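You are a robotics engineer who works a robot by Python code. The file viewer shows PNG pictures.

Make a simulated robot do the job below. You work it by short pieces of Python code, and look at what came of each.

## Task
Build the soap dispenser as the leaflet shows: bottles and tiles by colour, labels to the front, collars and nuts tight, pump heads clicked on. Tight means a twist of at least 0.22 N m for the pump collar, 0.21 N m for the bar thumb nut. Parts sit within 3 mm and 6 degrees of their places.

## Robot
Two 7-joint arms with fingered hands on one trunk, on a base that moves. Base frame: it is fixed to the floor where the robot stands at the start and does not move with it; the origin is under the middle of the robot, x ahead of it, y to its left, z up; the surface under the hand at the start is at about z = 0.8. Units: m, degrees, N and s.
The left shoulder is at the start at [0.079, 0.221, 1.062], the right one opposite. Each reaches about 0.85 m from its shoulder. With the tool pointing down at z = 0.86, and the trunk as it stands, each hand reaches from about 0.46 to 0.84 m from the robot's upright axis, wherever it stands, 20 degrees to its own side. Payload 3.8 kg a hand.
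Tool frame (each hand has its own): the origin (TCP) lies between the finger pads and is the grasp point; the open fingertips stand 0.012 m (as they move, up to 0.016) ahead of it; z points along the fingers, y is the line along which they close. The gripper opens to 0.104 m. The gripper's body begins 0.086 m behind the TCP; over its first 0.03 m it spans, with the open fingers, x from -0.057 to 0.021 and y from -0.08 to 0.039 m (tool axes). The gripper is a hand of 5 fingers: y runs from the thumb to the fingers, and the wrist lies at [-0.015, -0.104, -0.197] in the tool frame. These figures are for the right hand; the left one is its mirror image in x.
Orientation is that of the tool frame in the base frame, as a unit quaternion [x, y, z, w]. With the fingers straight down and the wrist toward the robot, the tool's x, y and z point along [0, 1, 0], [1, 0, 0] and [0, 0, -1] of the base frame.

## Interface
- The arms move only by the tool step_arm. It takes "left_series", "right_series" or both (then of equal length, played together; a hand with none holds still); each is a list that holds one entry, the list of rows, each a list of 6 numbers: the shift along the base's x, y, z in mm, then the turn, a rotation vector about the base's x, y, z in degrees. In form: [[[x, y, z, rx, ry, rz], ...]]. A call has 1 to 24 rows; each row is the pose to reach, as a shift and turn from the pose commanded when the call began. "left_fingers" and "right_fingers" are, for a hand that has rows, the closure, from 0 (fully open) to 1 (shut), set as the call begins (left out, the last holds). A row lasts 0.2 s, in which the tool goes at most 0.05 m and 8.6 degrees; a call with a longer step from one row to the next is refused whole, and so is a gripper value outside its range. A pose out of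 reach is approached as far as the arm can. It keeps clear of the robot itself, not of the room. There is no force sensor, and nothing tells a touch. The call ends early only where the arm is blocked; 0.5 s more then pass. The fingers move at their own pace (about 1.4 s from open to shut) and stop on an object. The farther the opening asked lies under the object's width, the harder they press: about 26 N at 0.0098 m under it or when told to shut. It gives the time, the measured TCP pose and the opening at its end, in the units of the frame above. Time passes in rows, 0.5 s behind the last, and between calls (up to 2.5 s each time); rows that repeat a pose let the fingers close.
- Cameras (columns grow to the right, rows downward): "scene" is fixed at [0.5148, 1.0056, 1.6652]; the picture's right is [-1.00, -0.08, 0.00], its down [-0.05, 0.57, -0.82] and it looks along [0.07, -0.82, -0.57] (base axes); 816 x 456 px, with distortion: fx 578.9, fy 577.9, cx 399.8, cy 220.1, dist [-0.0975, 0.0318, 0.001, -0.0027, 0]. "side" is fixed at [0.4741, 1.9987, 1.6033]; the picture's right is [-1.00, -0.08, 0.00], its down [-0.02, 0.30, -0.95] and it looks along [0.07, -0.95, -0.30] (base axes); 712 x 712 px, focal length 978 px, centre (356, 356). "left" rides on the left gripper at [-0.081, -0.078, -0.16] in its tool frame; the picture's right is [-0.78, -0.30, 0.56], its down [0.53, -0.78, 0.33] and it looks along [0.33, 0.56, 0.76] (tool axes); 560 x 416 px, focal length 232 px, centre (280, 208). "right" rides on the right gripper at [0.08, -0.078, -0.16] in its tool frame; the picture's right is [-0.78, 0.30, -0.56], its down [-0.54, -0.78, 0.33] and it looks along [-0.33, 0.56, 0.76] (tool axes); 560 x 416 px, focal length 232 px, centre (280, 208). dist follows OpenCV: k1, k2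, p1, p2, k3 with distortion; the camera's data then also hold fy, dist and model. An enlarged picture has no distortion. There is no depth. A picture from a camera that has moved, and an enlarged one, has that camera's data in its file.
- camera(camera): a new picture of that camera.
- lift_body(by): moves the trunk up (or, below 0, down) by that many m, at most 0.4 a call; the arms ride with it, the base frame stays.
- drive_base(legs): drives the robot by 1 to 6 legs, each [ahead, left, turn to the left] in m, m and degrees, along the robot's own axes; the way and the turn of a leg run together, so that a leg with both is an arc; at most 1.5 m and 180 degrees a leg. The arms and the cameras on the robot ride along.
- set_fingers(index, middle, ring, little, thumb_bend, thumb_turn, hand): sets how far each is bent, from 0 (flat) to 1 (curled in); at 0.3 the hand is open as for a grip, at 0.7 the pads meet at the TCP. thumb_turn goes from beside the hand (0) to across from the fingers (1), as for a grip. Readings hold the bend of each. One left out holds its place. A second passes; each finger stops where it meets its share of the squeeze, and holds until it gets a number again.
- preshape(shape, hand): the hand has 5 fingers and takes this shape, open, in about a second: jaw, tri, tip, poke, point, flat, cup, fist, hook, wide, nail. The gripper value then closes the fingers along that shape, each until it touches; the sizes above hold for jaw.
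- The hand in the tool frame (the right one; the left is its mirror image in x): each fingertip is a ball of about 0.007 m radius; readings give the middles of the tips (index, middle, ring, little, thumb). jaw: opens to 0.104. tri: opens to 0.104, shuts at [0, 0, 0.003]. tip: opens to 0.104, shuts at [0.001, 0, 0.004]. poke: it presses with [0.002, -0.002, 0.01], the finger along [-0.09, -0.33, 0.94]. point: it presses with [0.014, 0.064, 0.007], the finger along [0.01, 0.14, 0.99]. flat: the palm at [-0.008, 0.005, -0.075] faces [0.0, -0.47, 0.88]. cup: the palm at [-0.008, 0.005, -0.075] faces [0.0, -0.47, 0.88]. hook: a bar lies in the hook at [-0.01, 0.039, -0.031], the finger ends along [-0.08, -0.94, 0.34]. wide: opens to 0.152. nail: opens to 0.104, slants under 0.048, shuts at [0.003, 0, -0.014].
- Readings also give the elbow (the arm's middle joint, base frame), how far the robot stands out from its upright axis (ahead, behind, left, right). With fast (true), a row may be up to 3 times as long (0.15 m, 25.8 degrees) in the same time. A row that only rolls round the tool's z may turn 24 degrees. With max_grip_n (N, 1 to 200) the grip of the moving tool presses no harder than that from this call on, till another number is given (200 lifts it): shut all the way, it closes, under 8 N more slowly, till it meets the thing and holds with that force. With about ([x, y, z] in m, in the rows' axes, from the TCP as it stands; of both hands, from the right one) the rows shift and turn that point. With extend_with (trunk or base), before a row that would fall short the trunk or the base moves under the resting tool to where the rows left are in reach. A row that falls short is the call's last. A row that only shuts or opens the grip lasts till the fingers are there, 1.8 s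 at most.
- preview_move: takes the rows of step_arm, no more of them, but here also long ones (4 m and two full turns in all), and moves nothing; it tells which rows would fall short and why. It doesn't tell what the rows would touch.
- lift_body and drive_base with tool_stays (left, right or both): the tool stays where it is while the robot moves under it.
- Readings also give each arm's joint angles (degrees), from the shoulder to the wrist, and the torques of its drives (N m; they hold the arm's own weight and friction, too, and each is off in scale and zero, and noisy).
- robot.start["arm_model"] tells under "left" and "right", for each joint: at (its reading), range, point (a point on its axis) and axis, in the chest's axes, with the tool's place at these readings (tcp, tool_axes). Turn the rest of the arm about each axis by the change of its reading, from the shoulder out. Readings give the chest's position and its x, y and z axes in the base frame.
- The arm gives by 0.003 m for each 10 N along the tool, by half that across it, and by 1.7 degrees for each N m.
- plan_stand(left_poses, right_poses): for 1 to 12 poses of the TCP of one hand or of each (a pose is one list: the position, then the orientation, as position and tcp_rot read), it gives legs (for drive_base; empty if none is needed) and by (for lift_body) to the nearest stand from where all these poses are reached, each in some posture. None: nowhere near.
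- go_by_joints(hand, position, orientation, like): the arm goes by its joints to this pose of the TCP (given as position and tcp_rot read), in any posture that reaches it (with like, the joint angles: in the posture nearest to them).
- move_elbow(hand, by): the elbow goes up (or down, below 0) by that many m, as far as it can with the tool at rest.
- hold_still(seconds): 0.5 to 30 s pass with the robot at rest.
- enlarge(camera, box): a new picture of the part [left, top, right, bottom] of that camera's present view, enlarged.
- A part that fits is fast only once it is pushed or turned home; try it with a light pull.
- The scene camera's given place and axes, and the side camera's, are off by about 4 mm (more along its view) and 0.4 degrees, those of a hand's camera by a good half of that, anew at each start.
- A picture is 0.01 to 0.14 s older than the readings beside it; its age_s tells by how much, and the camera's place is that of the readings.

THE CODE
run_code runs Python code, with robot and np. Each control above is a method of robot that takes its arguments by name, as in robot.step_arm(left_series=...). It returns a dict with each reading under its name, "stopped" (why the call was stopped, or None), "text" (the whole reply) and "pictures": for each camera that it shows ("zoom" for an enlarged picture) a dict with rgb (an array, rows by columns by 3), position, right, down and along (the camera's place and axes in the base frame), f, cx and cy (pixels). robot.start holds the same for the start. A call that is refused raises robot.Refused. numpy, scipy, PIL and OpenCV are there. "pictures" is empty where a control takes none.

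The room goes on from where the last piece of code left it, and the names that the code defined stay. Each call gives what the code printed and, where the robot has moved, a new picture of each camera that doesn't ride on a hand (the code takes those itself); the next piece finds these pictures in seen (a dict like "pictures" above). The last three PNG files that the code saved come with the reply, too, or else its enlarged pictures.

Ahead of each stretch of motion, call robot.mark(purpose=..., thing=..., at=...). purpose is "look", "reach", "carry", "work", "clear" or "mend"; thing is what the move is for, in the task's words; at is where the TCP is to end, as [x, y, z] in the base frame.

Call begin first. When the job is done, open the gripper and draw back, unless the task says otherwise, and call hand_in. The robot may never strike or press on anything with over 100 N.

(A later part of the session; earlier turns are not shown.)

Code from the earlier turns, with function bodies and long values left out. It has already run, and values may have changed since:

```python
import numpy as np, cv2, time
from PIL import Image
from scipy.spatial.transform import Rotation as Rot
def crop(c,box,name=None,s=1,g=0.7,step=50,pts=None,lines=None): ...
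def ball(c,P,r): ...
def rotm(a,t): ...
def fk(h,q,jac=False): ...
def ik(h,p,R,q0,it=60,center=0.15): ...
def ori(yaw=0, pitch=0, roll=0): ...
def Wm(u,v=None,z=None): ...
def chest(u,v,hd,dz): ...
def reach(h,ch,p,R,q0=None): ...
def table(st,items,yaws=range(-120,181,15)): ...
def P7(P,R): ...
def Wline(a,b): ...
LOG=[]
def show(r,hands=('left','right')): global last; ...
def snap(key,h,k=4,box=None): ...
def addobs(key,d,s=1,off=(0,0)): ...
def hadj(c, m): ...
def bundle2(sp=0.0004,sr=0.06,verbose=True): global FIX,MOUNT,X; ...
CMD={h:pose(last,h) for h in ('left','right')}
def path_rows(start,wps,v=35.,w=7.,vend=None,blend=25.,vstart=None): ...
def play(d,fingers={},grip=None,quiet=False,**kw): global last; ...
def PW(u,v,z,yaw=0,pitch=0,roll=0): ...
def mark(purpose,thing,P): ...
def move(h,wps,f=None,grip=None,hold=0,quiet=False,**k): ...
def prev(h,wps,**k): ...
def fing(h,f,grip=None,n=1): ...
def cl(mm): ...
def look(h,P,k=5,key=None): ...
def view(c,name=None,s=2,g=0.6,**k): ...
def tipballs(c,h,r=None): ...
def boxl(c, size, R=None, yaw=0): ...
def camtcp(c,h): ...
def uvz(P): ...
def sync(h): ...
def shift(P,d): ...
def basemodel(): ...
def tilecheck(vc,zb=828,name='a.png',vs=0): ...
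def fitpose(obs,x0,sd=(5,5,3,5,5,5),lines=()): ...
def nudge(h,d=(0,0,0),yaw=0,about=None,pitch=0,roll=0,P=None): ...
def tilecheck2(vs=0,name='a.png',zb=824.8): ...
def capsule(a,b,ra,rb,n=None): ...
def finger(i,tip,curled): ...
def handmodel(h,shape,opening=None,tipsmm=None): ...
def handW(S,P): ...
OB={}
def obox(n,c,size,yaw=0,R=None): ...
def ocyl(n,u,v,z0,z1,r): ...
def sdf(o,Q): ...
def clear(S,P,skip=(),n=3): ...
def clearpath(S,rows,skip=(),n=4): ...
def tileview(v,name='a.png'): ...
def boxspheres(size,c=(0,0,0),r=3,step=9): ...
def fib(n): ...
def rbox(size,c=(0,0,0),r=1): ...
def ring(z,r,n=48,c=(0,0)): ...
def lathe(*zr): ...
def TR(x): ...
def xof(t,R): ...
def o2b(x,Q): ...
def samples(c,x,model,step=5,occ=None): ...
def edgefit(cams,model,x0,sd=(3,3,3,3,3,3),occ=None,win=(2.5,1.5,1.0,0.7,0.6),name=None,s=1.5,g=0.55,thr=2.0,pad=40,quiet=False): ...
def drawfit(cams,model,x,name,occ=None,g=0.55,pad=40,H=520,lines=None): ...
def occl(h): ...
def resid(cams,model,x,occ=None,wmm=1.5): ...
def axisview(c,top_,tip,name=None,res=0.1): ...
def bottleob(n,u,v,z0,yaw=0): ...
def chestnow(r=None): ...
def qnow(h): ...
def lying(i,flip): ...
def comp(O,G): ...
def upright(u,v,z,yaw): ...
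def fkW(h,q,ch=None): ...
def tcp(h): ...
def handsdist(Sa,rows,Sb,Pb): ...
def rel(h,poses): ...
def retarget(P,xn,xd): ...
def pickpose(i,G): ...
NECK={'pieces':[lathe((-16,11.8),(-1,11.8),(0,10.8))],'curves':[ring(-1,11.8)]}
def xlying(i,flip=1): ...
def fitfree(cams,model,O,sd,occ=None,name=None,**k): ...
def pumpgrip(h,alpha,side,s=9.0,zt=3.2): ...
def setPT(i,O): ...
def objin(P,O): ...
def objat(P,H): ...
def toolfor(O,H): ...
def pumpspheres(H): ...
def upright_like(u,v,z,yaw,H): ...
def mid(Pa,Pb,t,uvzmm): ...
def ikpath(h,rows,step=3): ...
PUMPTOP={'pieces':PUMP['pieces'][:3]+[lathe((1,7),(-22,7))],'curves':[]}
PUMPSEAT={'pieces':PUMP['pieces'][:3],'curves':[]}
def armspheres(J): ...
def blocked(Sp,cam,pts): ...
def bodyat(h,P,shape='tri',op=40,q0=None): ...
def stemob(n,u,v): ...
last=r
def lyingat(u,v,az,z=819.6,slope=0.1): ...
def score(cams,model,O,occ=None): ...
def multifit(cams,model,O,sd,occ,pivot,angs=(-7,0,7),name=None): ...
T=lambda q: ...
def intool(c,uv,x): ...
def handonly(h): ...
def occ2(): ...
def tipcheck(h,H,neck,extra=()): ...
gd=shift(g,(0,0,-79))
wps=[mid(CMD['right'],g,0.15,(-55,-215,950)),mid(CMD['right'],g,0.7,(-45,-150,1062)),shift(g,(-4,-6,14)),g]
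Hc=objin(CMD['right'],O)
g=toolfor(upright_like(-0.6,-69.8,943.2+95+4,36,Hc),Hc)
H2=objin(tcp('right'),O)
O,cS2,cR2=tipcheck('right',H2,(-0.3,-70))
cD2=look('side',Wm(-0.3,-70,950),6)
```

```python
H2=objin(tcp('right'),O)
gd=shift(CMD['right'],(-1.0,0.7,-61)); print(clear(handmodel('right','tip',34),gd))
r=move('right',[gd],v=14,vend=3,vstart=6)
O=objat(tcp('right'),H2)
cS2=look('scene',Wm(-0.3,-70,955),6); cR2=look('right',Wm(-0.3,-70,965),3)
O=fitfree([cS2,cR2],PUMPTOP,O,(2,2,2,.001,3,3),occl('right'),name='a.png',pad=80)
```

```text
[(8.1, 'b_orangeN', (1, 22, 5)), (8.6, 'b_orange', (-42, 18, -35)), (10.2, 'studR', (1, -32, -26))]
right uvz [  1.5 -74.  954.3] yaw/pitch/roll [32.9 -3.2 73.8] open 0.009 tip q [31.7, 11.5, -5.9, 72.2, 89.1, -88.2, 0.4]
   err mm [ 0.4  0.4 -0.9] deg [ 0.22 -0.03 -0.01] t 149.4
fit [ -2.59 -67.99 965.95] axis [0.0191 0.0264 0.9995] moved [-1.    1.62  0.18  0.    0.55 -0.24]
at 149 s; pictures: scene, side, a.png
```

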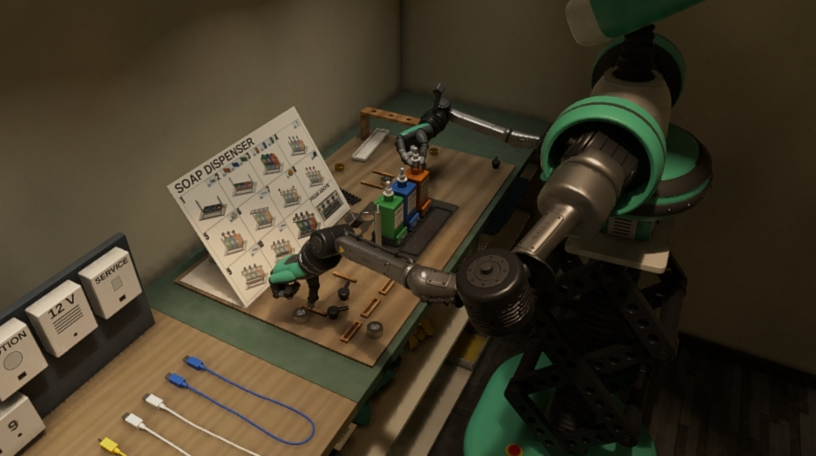

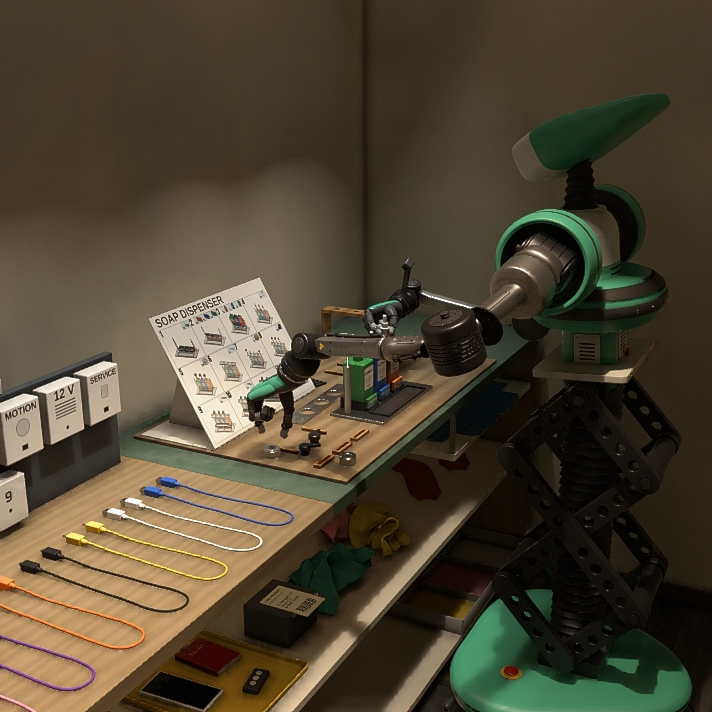

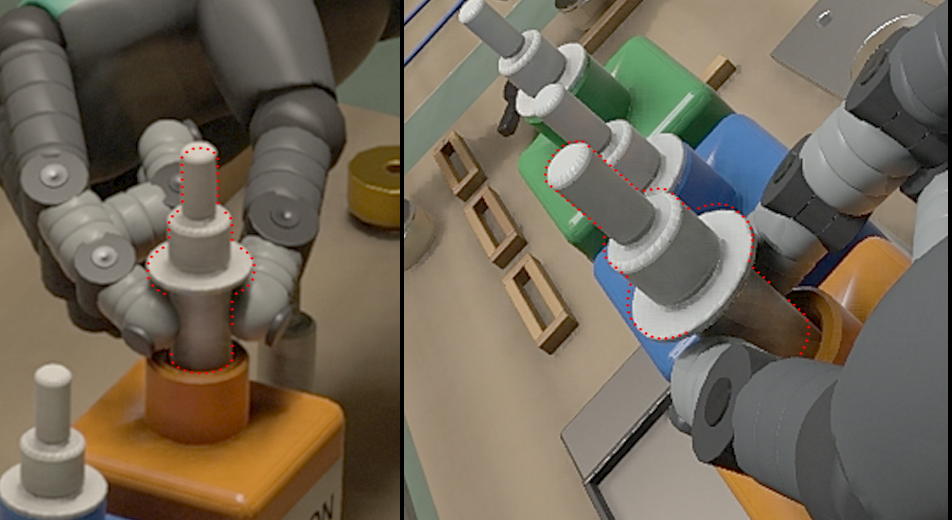

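```python
mark('clear','pump',CMD['right'])
r=fing('right',cl(34),n=1)
cS2=look('scene',Wm(-0.3,-70,955),6); cR2=look('right',Wm(-0.3,-70,965),3)
xs=edgefit([cS2,cR2],PUMPSEAT,(-0.5,-70,943.2,0,0,0),(2,2,1,.001,.001,.001),occl('right'),name='a.png',pad=80)
stemob('p_orange',-0.5,-70)
c0=CMD['right']; hov=PW(127.1,-152.6,868,0)
wps=[shift(c0,(2,-4,35)),mid(c0,hov,0.35,(60,-120,1005)),mid(c0,hov,0.85,(122,-152,935)),hov]
Sh=handmodel('right','tip',34)
rows=path_rows(c0,wps); print(len(rows),clearpath(Sh,rows,n=6)); ikpath('right',rows); prev('right',wps)
print(clear(handmodel('right','tri',104),hov,n=5)); print(clear(handmodel('left','tri',104),CMD['left'],n=5))
print(np.array([l['right_joint torques'] for l in LOG[-14:]]))
print(np.array([l['left_joint torques'] for l in LOG[-14:]]))
```

```text
right uvz [  1.4 -74.1 954.7] yaw/pitch/roll [33.1 -3.1 73.6] open 0.0312 tip q [31.7, 11.5, -5.9, 72.3, 89.1, -88.2, 0.4]
   err mm [ 0.3  0.3 -0.5] deg [ 0.09 -0.16  0.06] t 151.3
fit [ -2.68 -67.26 943.78   0.    -0.    -0.  ] sd [0.07 0.12 0.1  0.   0.   0.  ] n [61, 86]
15 [(10.3, 'p_orangec', (1, 22, 5), 0), (14.5, 'p_orangeb', (1, 22, 5), 0), (17.7, 'b_orange', (-42, 18, -35), 0), (23.2, 'p_orangea', (1, 22, 5), 0), (25.0, 'studR', (-26, 1, -44), 0), (26.1, 'b_orangeN', (1, 22, 5), 0)]
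ik margin/elbow z 34/991 40/1027 45/1063 49/1082 49/1082 50/1073 [ 58.  31. -63.  82.  32. -65.  49.]
every row is in reach
right fingertips at the last pose, as now bent (base frame): [[0.688, -0.371, 0.865], [0.658, -0.369, 0.916], [0.65, -0.382, 0.925], [0.644, -0.393, 0.931], [0.642, -0.352, 0.866]]
[(47.6, 'board', (-8, 58, 5)), (48.1, 'colC', (-8, 58, 5)), (52.2, 'base', (0, -59, 5)), (52.7, 'p_orangec', (88, -86, -170)), (59.6, 'postR', (0, -59, 5))]
[(31.7, 'head2', (0, -59, 5)), (44.6, 'board', (8, 58, 5)), (46.2, 'colA', (8, 58, 5)), (66.0, 'leaflet', (-9, 59, 5)), (81.9, 'head1', (0, -59, 5))]
[[ 9.58 -0.8   6.31  6.21 -0.58  0.14  0.34]
 [ 9.21 -1.71  5.64  7.62 -0.69 -0.11  0.36]
 [ 8.87 -0.8   5.47  7.89 -0.68 -0.05  0.37]
 [ 8.67 -1.64  5.04  8.59 -0.56 -0.26  0.33]
 [ 8.67 -1.08  5.12  8.45 -0.59 -0.22  0.34]
 [ 7.57 -0.16  1.52 10.36 -0.42  0.3   0.33]
 [ 7.12 -0.59  1.53 10.22 -0.45  0.27  0.38]
 [ 7.65 -0.24  1.55 10.38 -0.4   0.21  0.33]
 [ 7.97 -0.35  2.1   9.64 -0.33  0.18  0.31]
 [11.35  0.54  1.06 10.42  0.76  0.4   0.31]
 [11.81  0.28  1.01  9.78  0.83  0.35  0.28]
 [11.86  0.55  0.87 10.33  0.83  0.28  0.27]
 [11.36  0.15  0.66 10.64  0.81  0.16  0.26]
 [11.38  0.29  1.03 10.41  0.86  0.14  0.26]]
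[[11.9   8.16 12.5   2.79 -0.25  0.54 -0.01]
 [12.27  7.97 12.4   2.68 -0.25  0.55 -0.05]
 [12.27  7.93 12.4   2.55 -0.27  0.56 -0.05]
 [12.36  8.34 12.37  2.55 -0.25  0.56 -0.06]
 [12.13  7.93 12.38  2.63 -0.25  0.56 -0.03]
 [12.24  7.95 12.39  2.57 -0.27  0.57 -0.04]
 [12.25  8.16 12.36  2.59 -0.25  0.55 -0.04]
 [12.19  8.1  12.37  2.55 -0.25  0.56 -0.03]
 [12.27  8.12 12.33  2.61 -0.27  0.55 -0.03]
 [12.2   7.9  12.42  2.53 -0.25  0.56 -0.05]
 [12.13  8.17 12.37  2.65 -0.25  0.56 -0.01]
 [12.26  8.02 12.36  2.6  -0.25  0.57 -0.05]
 [12.29  8.09 12.31  2.58 -0.26  0.55 -0.04]
 [12.07  8.06 12.42  2.59 -0.27  0.56 -0.05]]
at 151 s; pictures: scene, side, a.png
```

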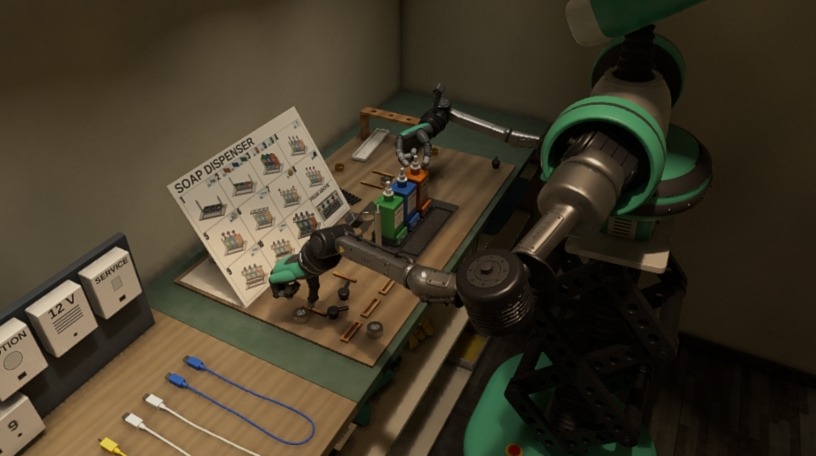

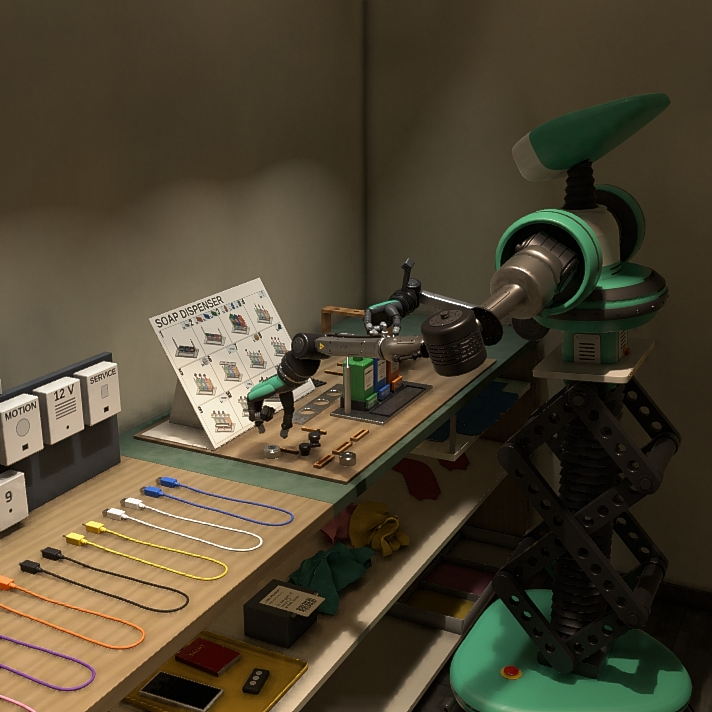

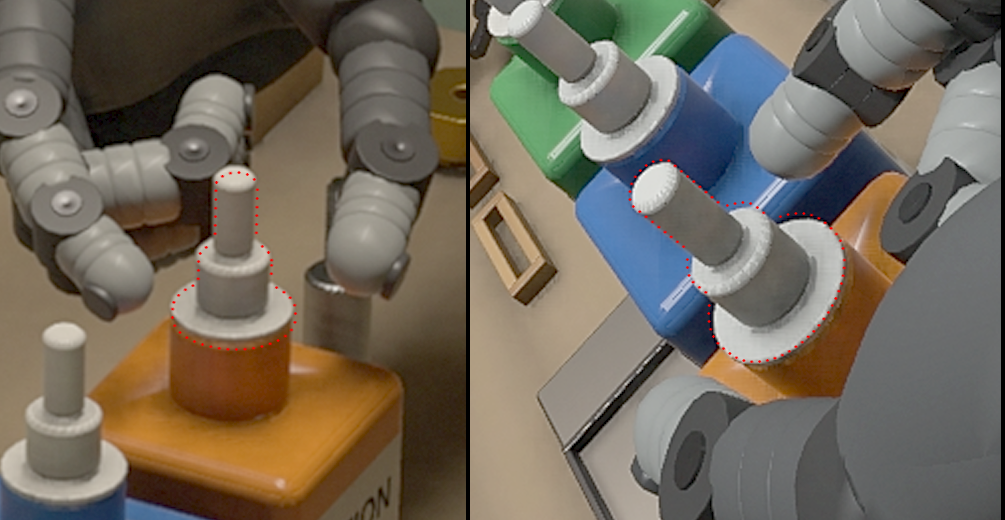

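```python
print(MOUNT,FIX)
cRa=look('right',Wm(0,0,900),1,key='Rc1'); cSa=look('scene',Wm(0,-70,955),6,key='Sc1'); TIPS={'Rc1':np.array(last['right_fingertips'])}
mark('reach','pump collar',PW(127.1,-152.6,823,0))
r=move('right',wps)
r=robot.preshape(shape='tri',hand='right'); last=r
mark('reach','pump collar',PW(31.9,391.5,823,0))
r=robot.preshape(shape='tri',hand='left'); last=r
show(r,['left','right'])
cR=look('right',Wm(127,-152.6,820),5); cL=look('left',Wm(31.9,391.5,820),5)
cS=look('scene',Wm(31.9,391.5,820),6); cD=look('side',Wm(31.9,391.5,820),6); cS2=look('scene',Wm(127,-152.6,820),6)
Image.fromarray(np.hstack([view(cL,s=1.5),view(cR,s=1.5)])).save('a.png')
Image.fromarray(np.hstack([crop(cS,[330,150,490,310],s=4),crop(cD,[276,276,436,436],s=4),crop(cS2,[330,150,490,310],s=4)])).save('b.png')
```

```text
{'left': array([ 0.0004, -0.002 ,  0.0016, -0.002 , -0.0014, -0.0003]), 'right': array([-0.0003,  0.002 , -0.0031,  0.    , -0.002 , -0.0019])} {'scene': array([0.0027, 0.0041, 0.0047, 0.0082, 0.0042, 0.0022]), 'side': array([ 0.0032, -0.0019, -0.0024,  0.0002, -0.0025, -0.0021])}
right uvz [ 125.2 -152.5  868.5] yaw/pitch/roll [-0.   0.  -0.2] open 0.0312 tip q [42.9, 20.5, -37.6, 82.6, 18.0, -72.1, 33.2]
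   err mm [-1.9  0.1  0.5] deg [-0.16 -0.03 -0.02] t 154.9
left uvz [ 33.  386.1 862.7] yaw/pitch/roll [-0.1  0.3 -0.2] open 0.0911 tri q [32.5, 71.9, -42.3, 95.3, 58.0, -44.3, 24.6]
right uvz [ 125.1 -152.8  868.8] yaw/pitch/roll [-0.   0.1 -0.1] open 0.0965 tri q [42.9, 20.5, -37.5, 82.6, 18.0, -72.1, 33.2]
at 157 s; pictures: scene, side, a.png, b.png
```

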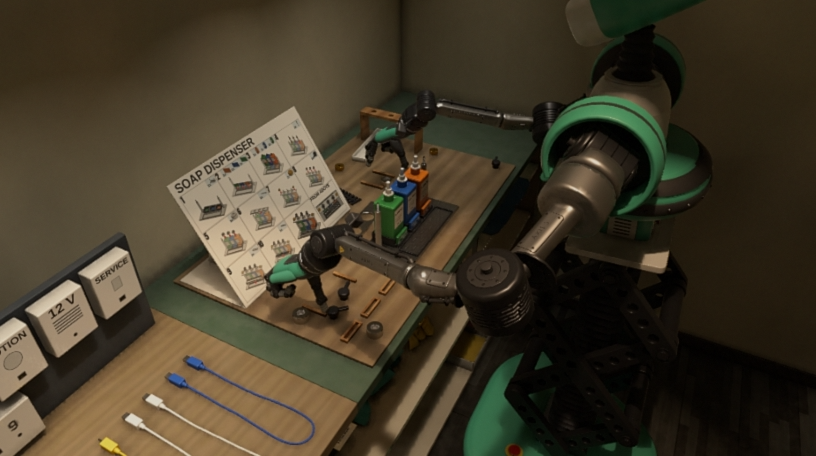

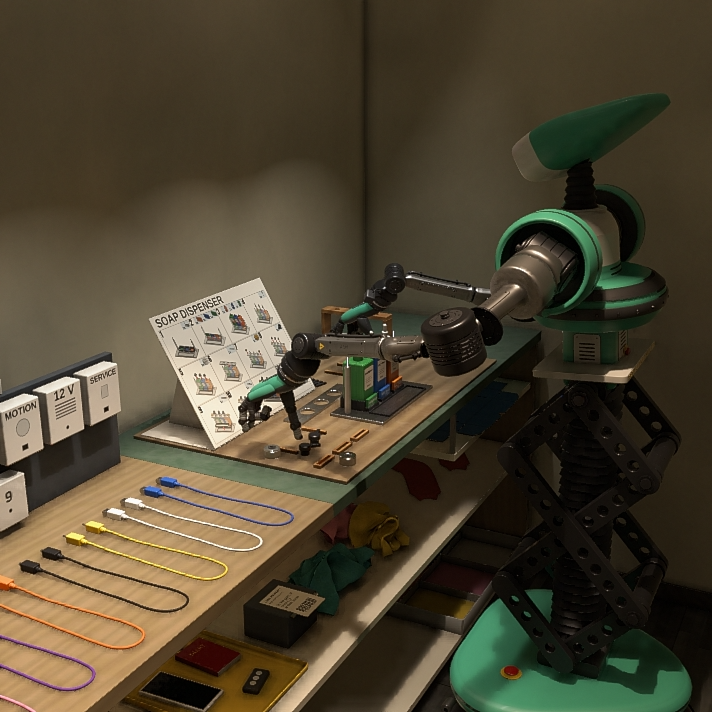

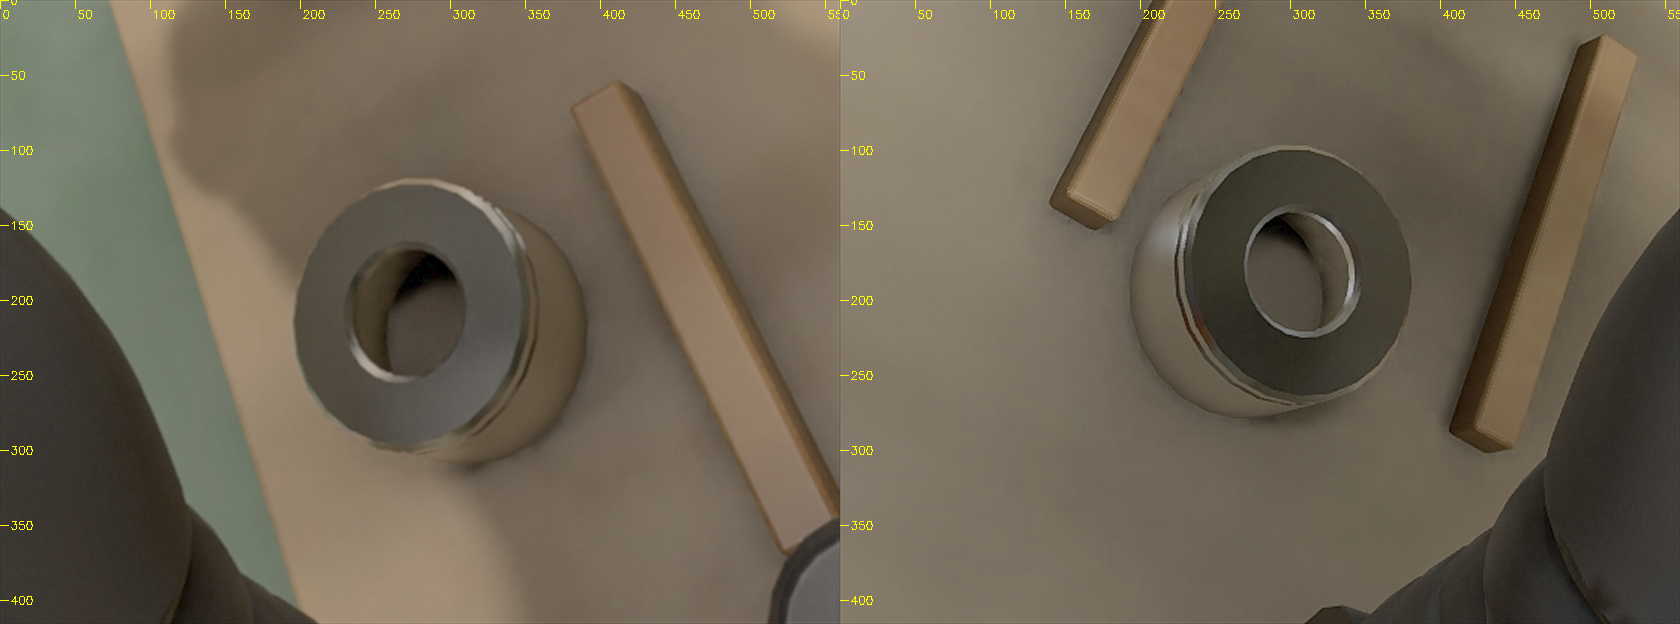

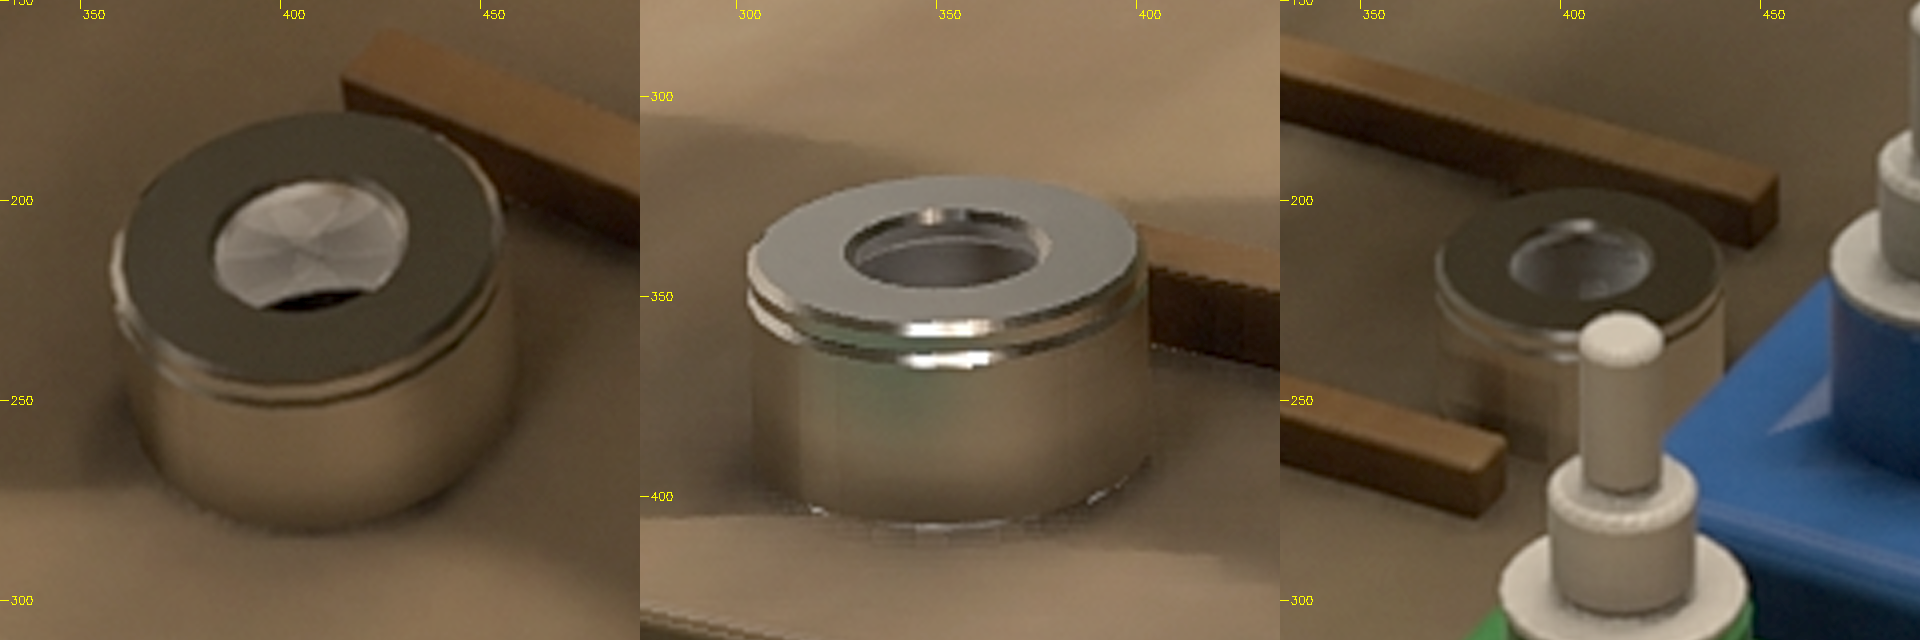

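```python
def collarmodel(R=17,H=18.5,rh=8.4): return dict(pieces=[lathe((0,R-0.7),(-0.7,R),(-H+0.5,R),(-H,R-0.5))],curves=[ring(0,R-0.7),ring(0,rh)])
best=[]
for R_ in (16.5,17,17.5):
    for H_ in (17.5,18.5,19.5):
        m=collarmodel(R_,H_)
        x=edgefit([cS,cD,cL],m,(31.9,391.5,826.4,0,0,0),(3,3,2,.001,.001,.001),None,quiet=True)
        print(R_,H_,np.round(x[:3],2),round(score([cS,cD,cL],m,(x[:3],Rot.identity()),None),1))
COLLAR=collarmodel()
xa=edgefit([cS,cD,cL],COLLAR,(31.9,391.5,826.4,0,0,0),(3,3,2,.001,.001,.001),None,name='a.png')
xc=edgefit([cS2,cR],COLLAR,(127.1,-152.6,826.4,0,0,0),(3,3,2,.001,.001,.001),None,name='b.png')
print(last['left_fingertips'],last['right_fingertips'])
```

```text
16.5 17.5 [ 32.72 390.48 826.3 ] 17.5
16.5 18.5 [ 32.73 390.52 826.33] 17.6
16.5 19.5 [ 32.66 390.54 826.29] 17.2
17 17.5 [ 32.9  390.36 825.89] 18.7
17 18.5 [ 32.88 390.39 825.95] 19.3
17 19.5 [ 32.88 390.47 825.96] 20.1
17.5 17.5 [ 32.44 390.67 825.76] 18.0
17.5 18.5 [ 32.44 390.84 825.94] 17.3
17.5 19.5 [ 32.51 390.92 825.99] 16.9
fit [ 32.88 390.39 825.95  -0.     0.    -0.  ] sd [0.04 0.04 0.05 0.   0.   0.  ] n [201, 195, 250]
fit [ 128.13 -154.09  825.64    0.      0.      0.  ] sd [0.07 0.08 0.11 0.   0.   0.  ] n [136, 247]
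[[-0.0079, 0.0583, 0.003], [0.0089, 0.0522, 0.0041], [0.0257, -0.0071, -0.0552], [0.0361, -0.0085, -0.0616], [0.0004, -0.0588, 0.0018]] [[0.0094, 0.0541, 0.004], [-0.0092, 0.0587, 0.0041], [-0.0244, -0.0063, -0.0552], [-0.0371, -0.0084, -0.0615], [0.0003, -0.0587, 0.0007]]
at 157 s; pictures: a.png, b.png
```

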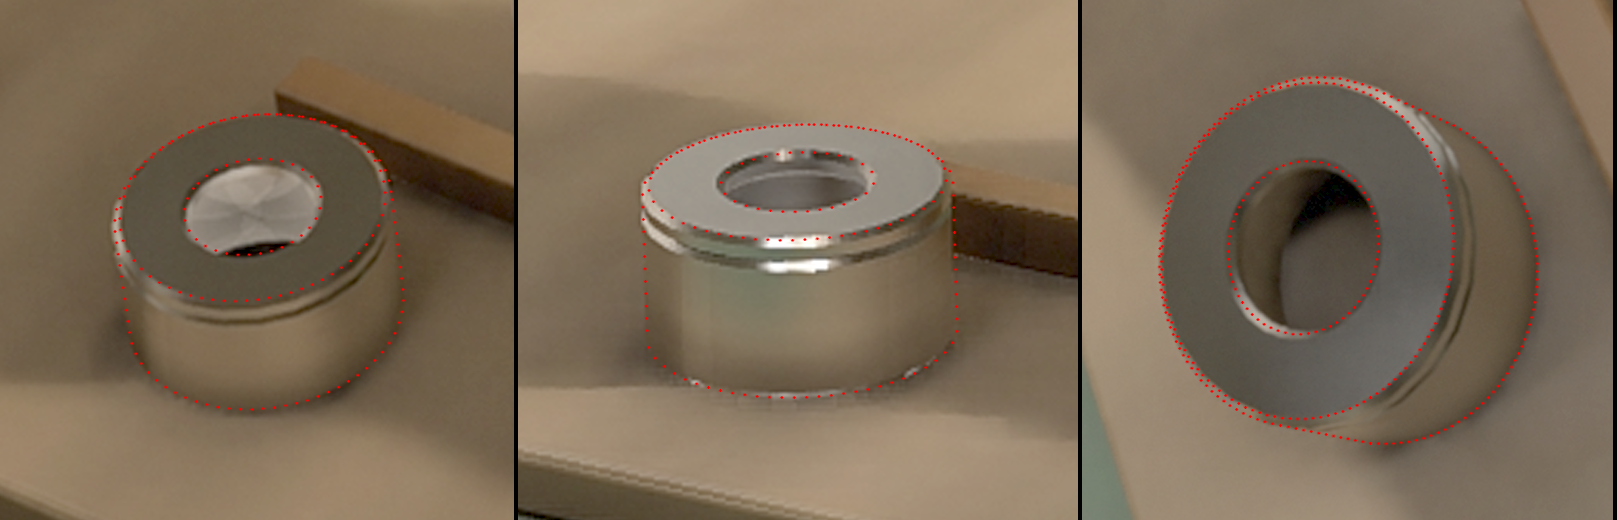

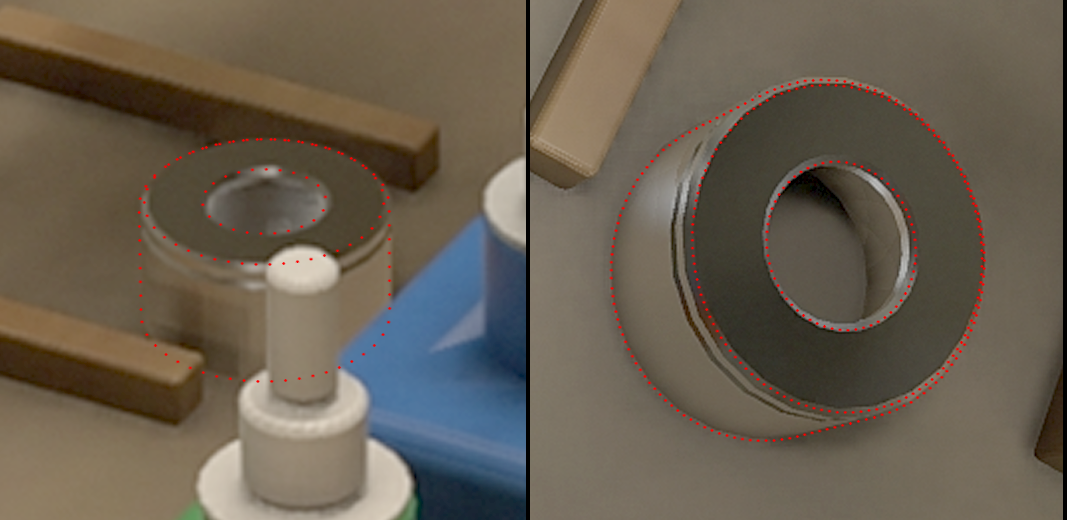

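```python
COLLAR=collarmodel(17,19,8.4)
gA=PW(32.6,390.6,823.2,0); gC=PW(127.8,-153.6,823.2,0)
mark('reach','pump collar',gC)
rl=path_rows(CMD['left'],[gA],v=12,vend=3); rr=path_rows(CMD['right'],[gC],v=12,vend=3)
r=play({'left':rl,'right':rr},{'left':cl(50),'right':cl(50)})
print(uvz(tcp('left')),uvz(tcp('right')))
cR=look('right',Wm(127,-152.6,820),5); cL=look('left',Wm(31.9,391.5,820),5)
cS=look('scene',Wm(31.9,391.5,820),6); cD=look('side',Wm(31.9,391.5,820),6); cS2=look('scene',Wm(127,-152.6,820),6)
xa=edgefit([cS,cD,cL],COLLAR,(32.8,390.4,826,0,0,0),(2,2,1,.001,.001,.001),occl('left'),name='a.png',pad=70)
xc=edgefit([cS2,cR],COLLAR,(128,-154,826,0,0,0),(2,2,1,.001,.001,.001),occl('right'),name='b.png',pad=70)
print(last['left_fingertips'],last['right_fingertips'])
```

```text
left uvz [ 33.6 390.2 823.2] yaw/pitch/roll [-0.1  0.3 -0.2] open 0.049 tri q [30.6, 68.2, -43.6, 90.6, 55.4, -40.3, 23.8]
right uvz [ 128.2 -153.3  822.5] yaw/pitch/roll [-0.   0.1 -0.1] open 0.0498 tri q [41.1, 18.9, -38.5, 76.4, 16.1, -65.2, 33.1]
   err mm [ 1.  -0.4 -0. ] deg [-0.19 -0.29 -0.12] t 158.8
   err mm [ 0.4  0.3 -0.7] deg [-0.06 -0.1  -0.02] t 158.8
[ 33.57 389.66 822.91  -0.12   0.23  -0.19] [ 127.85 -153.86  823.38    0.06    0.08   -0.11]
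fit [ 32.89 390.56 826.16   0.    -0.     0.  ] sd [0.04 0.04 0.04 0.   0.   0.  ] n [196, 216, 252]
fit [ 128.36 -155.62  824.73    0.      0.     -0.  ] sd [0.08 0.1  0.12 0.   0.   0.  ] n [142, 205]
[[-0.009, 0.0319, 0.0038], [0.0087, 0.0315, 0.0039], [0.0257, -0.0071, -0.0552], [0.0359, -0.0085, -0.0617], [0.0001, -0.0333, 0.0034]] [[0.0077, 0.0313, 0.0039], [-0.009, 0.0322, 0.0042], [-0.0244, -0.0063, -0.0552], [-0.0357, -0.0079, -0.0625], [-0.0004, -0.0319, 0.0036]]
at 159 s; pictures: scene, side, a.png, b.png
```

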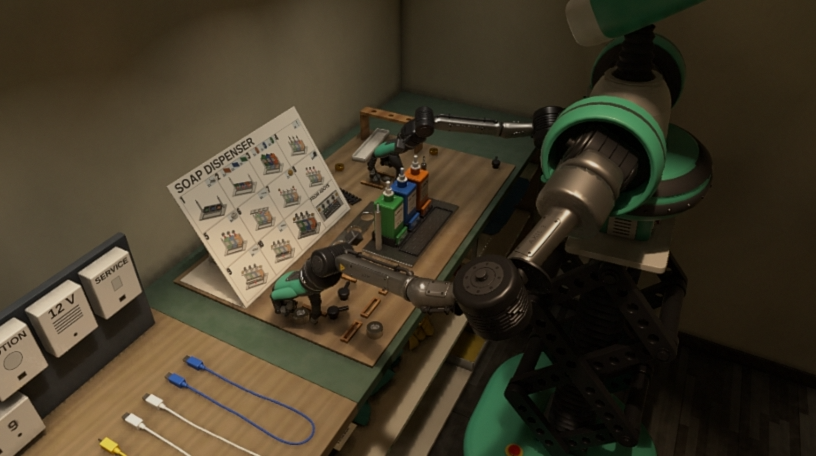

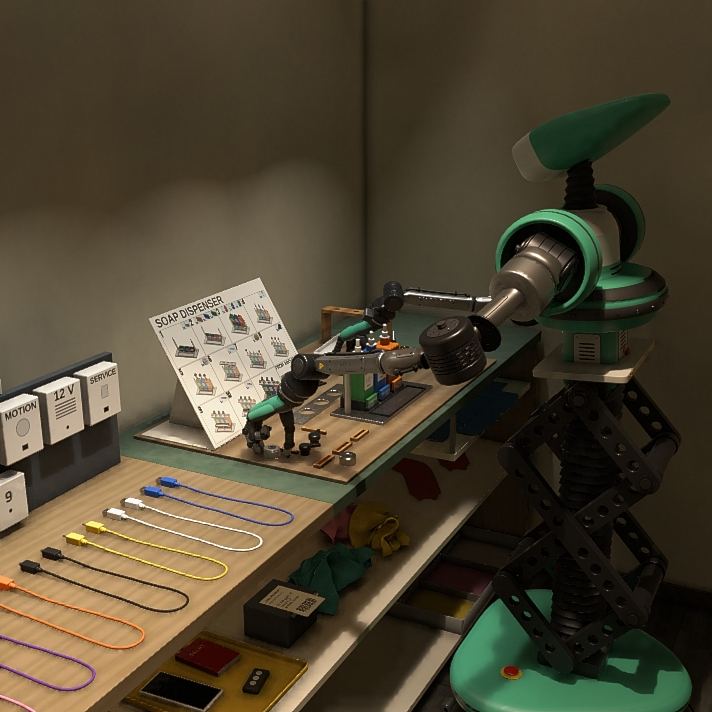

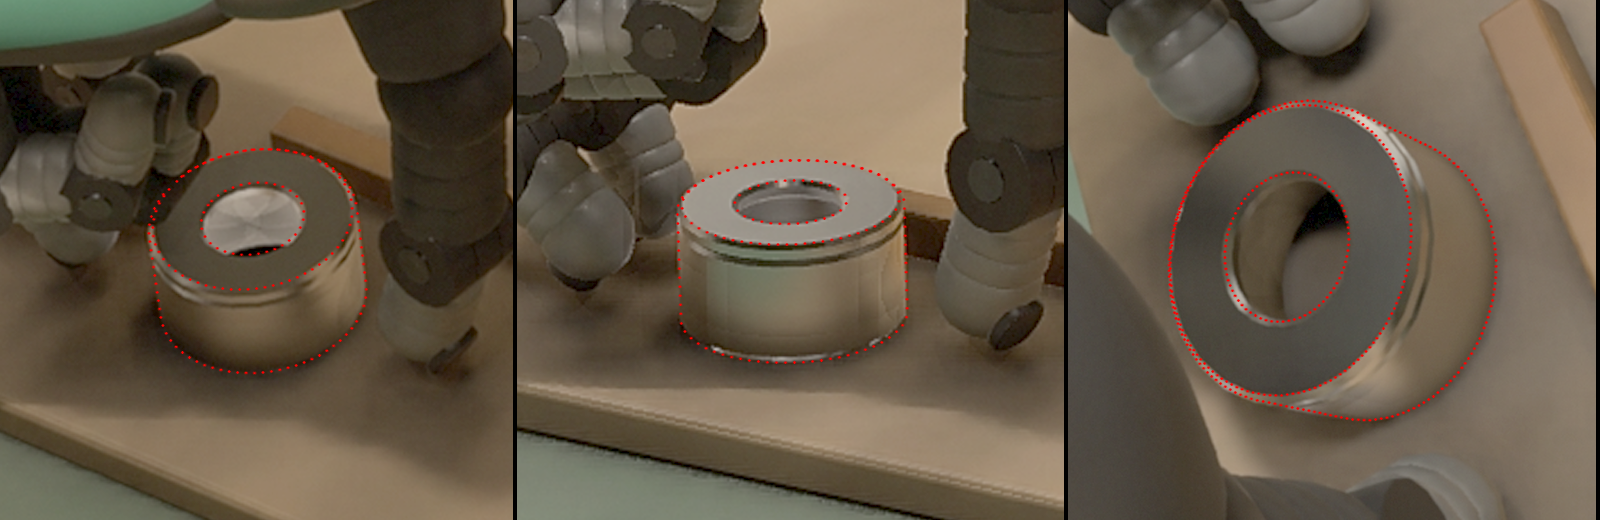

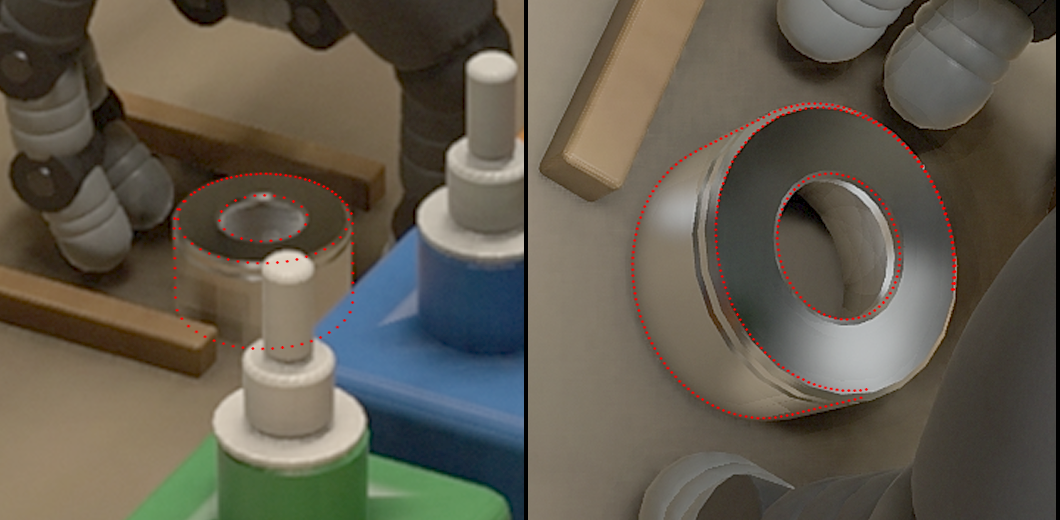

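```python
r=fing('right',1.0,grip=14)
mark('carry','pump collar',PW(-0.5,-70,945))
r=move('right',[shift(CMD['right'],(0,0,40))],v=16,vstart=5,vend=10)
Pt=tcp('right'); O=(uvz(Pt)[:3]+[0,0,3],Rot.identity())
cR=look('right',Wm(O[0]),5); cS2=look('scene',Wm(O[0]),6)
O=fitfree([cS2,cR],COLLAR,O,(3,3,2,.001,3,3),occl('right'),name='a.png',pad=70,win=(4,2.5,1.5,1,.7,.6))
HC=objin(Pt,O); print(HC[0],HC[1].apply([0,0,1])); print(last['right_fingertips'],last['right_joint torques'])
for k in ('colC','colA'): OB.pop(k,None)
Sh=handmodel('right','tri',48)
for yaw in range(-90,181,15):
    P=PW(-0.5,-70,944,yaw); print(yaw,clear(Sh,P,skip=('p_orange','b_orange'),n=2))
```

```text
right uvz [ 128.3 -153.6  822.6] yaw/pitch/roll [-0.   0.1 -0.1] open 0.0259 tri q [41.1, 19.0, -38.5, 76.5, 16.1, -65.2, 33.2]
   err mm [ 0.5  0.  -0.6] deg [-0.06 -0.1  -0.02] t 160.5
right uvz [ 126.9 -153.6  862.2] yaw/pitch/roll [-0.   0.1 -0.1] open 0.025 tri q [42.6, 20.0, -37.1, 81.5, 17.6, -71.1, 32.6]
   err mm [-0.9 -0.  -1. ] deg [-0.06 -0.1  -0.02] t 161.7
fit [ 127.45 -154.96  865.84] axis [-0.0105 -0.006   0.9999] moved [ 0.32 -0.9  -0.33  0.    0.6   0.35]
[-0.9019  0.3294 -2.6726] [-0.0079 -0.0093 -0.9999]
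[[0.0083, 0.0192, 0.0039], [-0.0084, 0.0182, 0.0037], [-0.0249, -0.0044, -0.0667], [-0.0367, -0.005, -0.0709], [0.0001, -0.0214, 0.0027]] [13.3, -0.26, 3.83, 9.37, -0.13, 0.42, 0.26]
-90 [(4.8, 'studR', (-8, 38, -8)), (10.4, 'b_blue', (0, -30, 5))]
-75 [(1.5, 'studR', (-8, 38, -8)), (8.8, 'postR', (-8, 29, 5))]
-60 [(7.1, 'studR', (-8, 38, -8)), (10.4, 'postR', (-8, 29, 5))]
-45 [(15.4, 'postR', (-8, 29, 5)), (16.3, 'studR', (-8, 34, -1))]
-30 [(22.4, 'postR', (-8, 29, 5)), (23.5, 'b_blue', (0, -30, 5))]
-15 [(23.8, 'studR', (-42, 18, -35)), (30.0, 'postR', (-8, 29, 5))]
0 [(27.5, 'studR', (-42, 18, -35)), (28.5, 'b_blue', (9, 30, 5))]
15 [(21.4, 'b_blue', (9, 30, 5)), (34.3, 'studR', (-42, 18, -35))]
30 [(15.9, 'b_blue', (9, 30, 5)), (29.6, 'p_bluea', (9, 33, -2))]
45 [(12.1, 'b_blue', (9, 30, 5)), (21.4, 'p_bluea', (9, 36, -10))]
60 [(10.1, 'b_blue', (9, 30, 5)), (14.7, 'p_bluec', (10, 44, -32))]
75 [(9.1, 'studR', (0, -36, -13)), (9.6, 'b_blue', (9, 30, 5))]
90 [(5.9, 'p_bluec', (-8, 51, -32)), (6.0, 'studR', (0, -36, -13))]
105 [(5.6, 'p_bluec', (-8, 51, -32)), (9.0, 'studR', (0, -36, -13))]
120 [(10.7, 'b_blue', (-8, 29, 5)), (14.4, 'p_bluea', (-8, 38, -8))]
135 [(13.1, 'b_blue', (-8, 29, 5)), (17.7, 'p_bluec', (-42, 18, -35))]
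150 [(10.9, 'p_bluec', (-42, 18, -35)), (17.2, 'b_blue', (-8, 29, 5))]
165 [(12.0, 'p_bluec', (-42, 18, -35)), (18.7, 'p_blueb', (-42, 18, -35))]
180 [(19.9, 'p_bluec', (-41, 11, -40)), (24.6, 'p_blueb', (-42, 18, -35))]
at 162 s; pictures: scene, side, a.png
```

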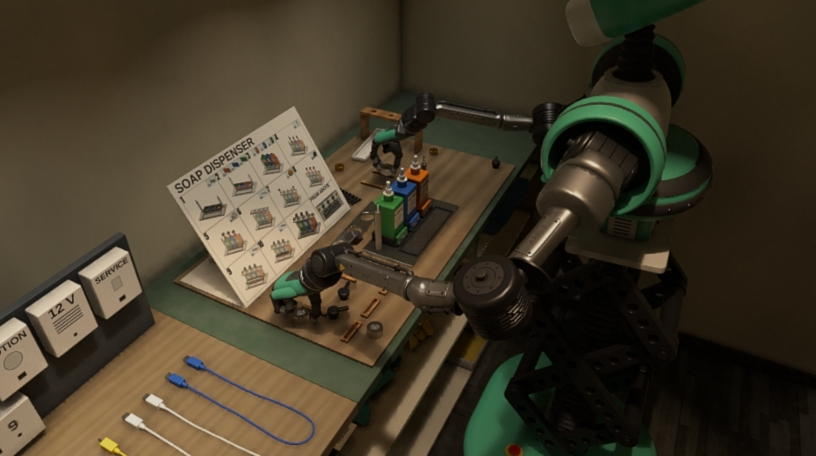

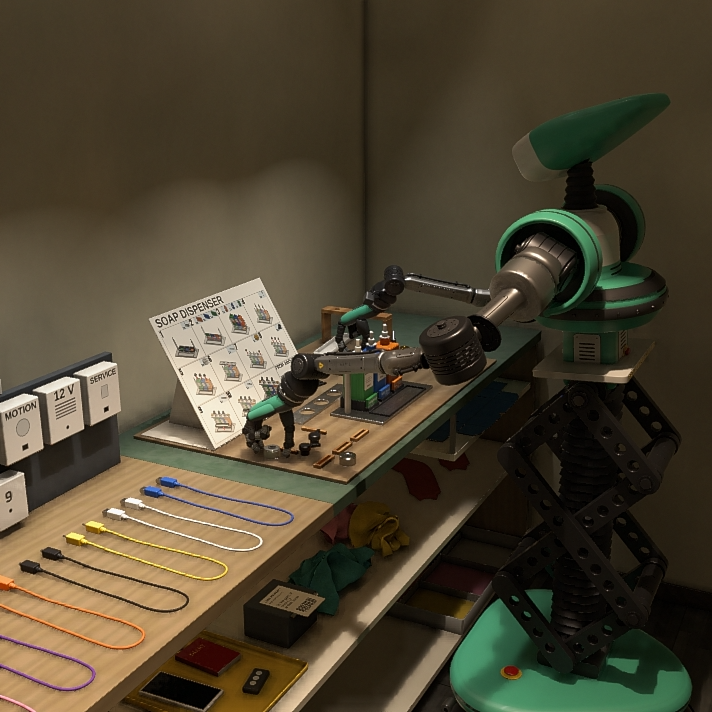

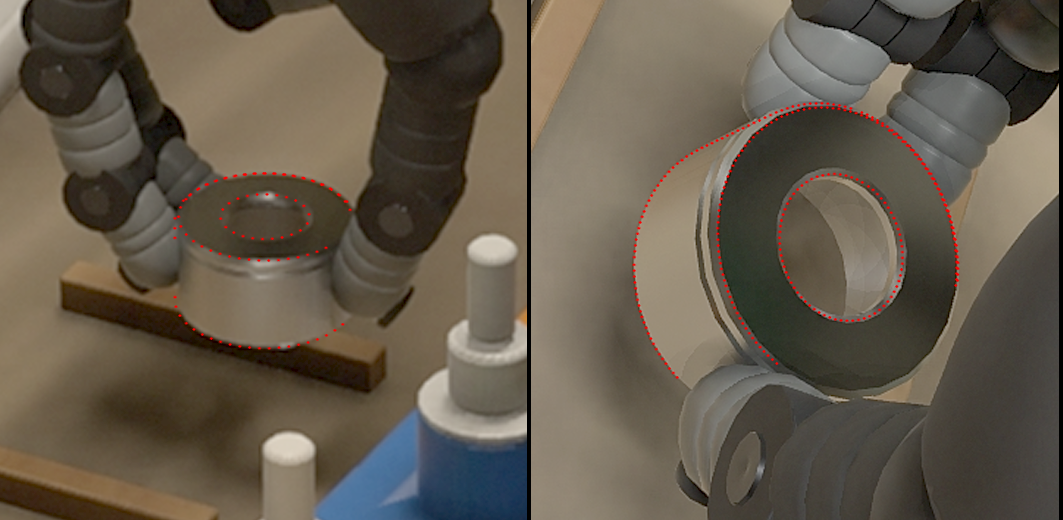

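```python
cS=look('scene',Wm(-0.5,-70,955),6); cD=look('side',Wm(-0.5,-70,955),6)
xs=edgefit([cS,cD],PUMPSEAT,(-0.5,-70,943.2,0,0,0),(2,2,.2,.001,.001,.001),occl('right'),name='a.png',pad=60)
c0=CMD['right']
for y0 in (120,135,150):
    g=PW(-0.5,-70,997,y0)
    wps=[mid(c0,g,0.15,(120,-150,945)),mid(c0,g,0.7,(45,-100,1020)),g]
    rows=path_rows(c0,wps,w=8.2)
    S=np.vstack([handonly('right'),[[0,0,7,19]]])
    print(y0,len(rows),clearpath(S,rows)); 
    turn=[PW(-0.5,-70,944,y) for y in np.linspace(y0,-50,12)]
    ikpath('right',rows[::3]+[g]+turn,step=1)
    seq=rows[::3]+[g]+turn
    print(robot.preview_move(right_series=[rel('right',seq)])['text'][:300])
```

```text
fit [ -0.03 -71.5  943.25   0.    -0.     0.  ] sd [0.17 0.34 0.17 0.   0.   0.  ] n [67, 81]
120 17 [(-2.7, 'p_orangec', (0, 0, 7), 16), (13.3, 'p_orangeb', (0, 0, 7), 16), (25.8, 'p_orangea', (0, 0, 7), 16), (29.0, 'b_orangeN', (0, 0, 7), 16)]
ik margin/elbow z 44/1026 43/1064 43/1090 38/1118 32/1140 27/1154 27/1162 31/1141 40/1134 49/1129 46/1129 39/1129 34/1126 31/1122 30/1123 29/1133 21/1157 17/1193 16/1229 19/1245 [ 102.   17. -110.   97.   67.  -96.  132.]
every row is in reach
right fingertips at the last pose, as now bent (base frame): [[0.594, -0.252, 0.941], [0.577, -0.256, 0.941], [0.555, -0.24, 1.011], [0.543, -0.242, 1.016], [0.573, -0.215, 0.942]]
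135 18 [(-2.7, 'p_orangec', (0, 0, 7), 17), (13.3, 'p_orangeb', (0, 0, 7), 17), (25.8, 'p_orangea', (0, 0, 7), 17), (29.0, 'b_orangeN', (0, 0, 7), 17)]
ik margin/elbow z 44/1026 43/1065 43/1091 37/1120 29/1149 22/1168 20/1179 24/1157 34/1146 43/1137 51/1133 43/1132 37/1131 32/1126 30/1124 31/1130 22/1151 17/1188 16/1227 19/1244 [ 102.   17. -110.   97.   67.  -96.  132.]
every row is in reach
right fingertips at the last pose, as now bent (base frame): [[0.594, -0.252, 0.941], [0.577, -0.256, 0.941], [0.555, -0.24, 1.011], [0.543, -0.242, 1.016], [0.573, -0.215, 0.942]]
150 20 [(-2.7, 'p_orangec', (0, 0, 7), 19), (13.3, 'p_orangeb', (0, 0, 7), 19), (25.8, 'p_orangea', (0, 0, 7), 19), (29.0, 'b_orangeN', (0, 0, 7), 19)]
ik margin/elbow z 44/1025 44/1065 43/1090 37/1118 28/1151 20/1174 14/1192 14/1198 17/1172 27/1159 37/1146 47/1137 48/1135 40/1135 34/1131 31/1126 31/1128 24/1146 17/1182 16/1224 19/1243 [ 101.   17. -110.   97.   67.  -96.  132.]
every row is in reach
right fingertips at the last pose, as now bent (base frame): [[0.594, -0.252, 0.941], [0.577, -0.256, 0.941], [0.555, -0.24, 1.011], [0.543, -0.242, 1.016], [0.573, -0.215, 0.942]]
at 162 s; pictures: scene, side, a.png
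```

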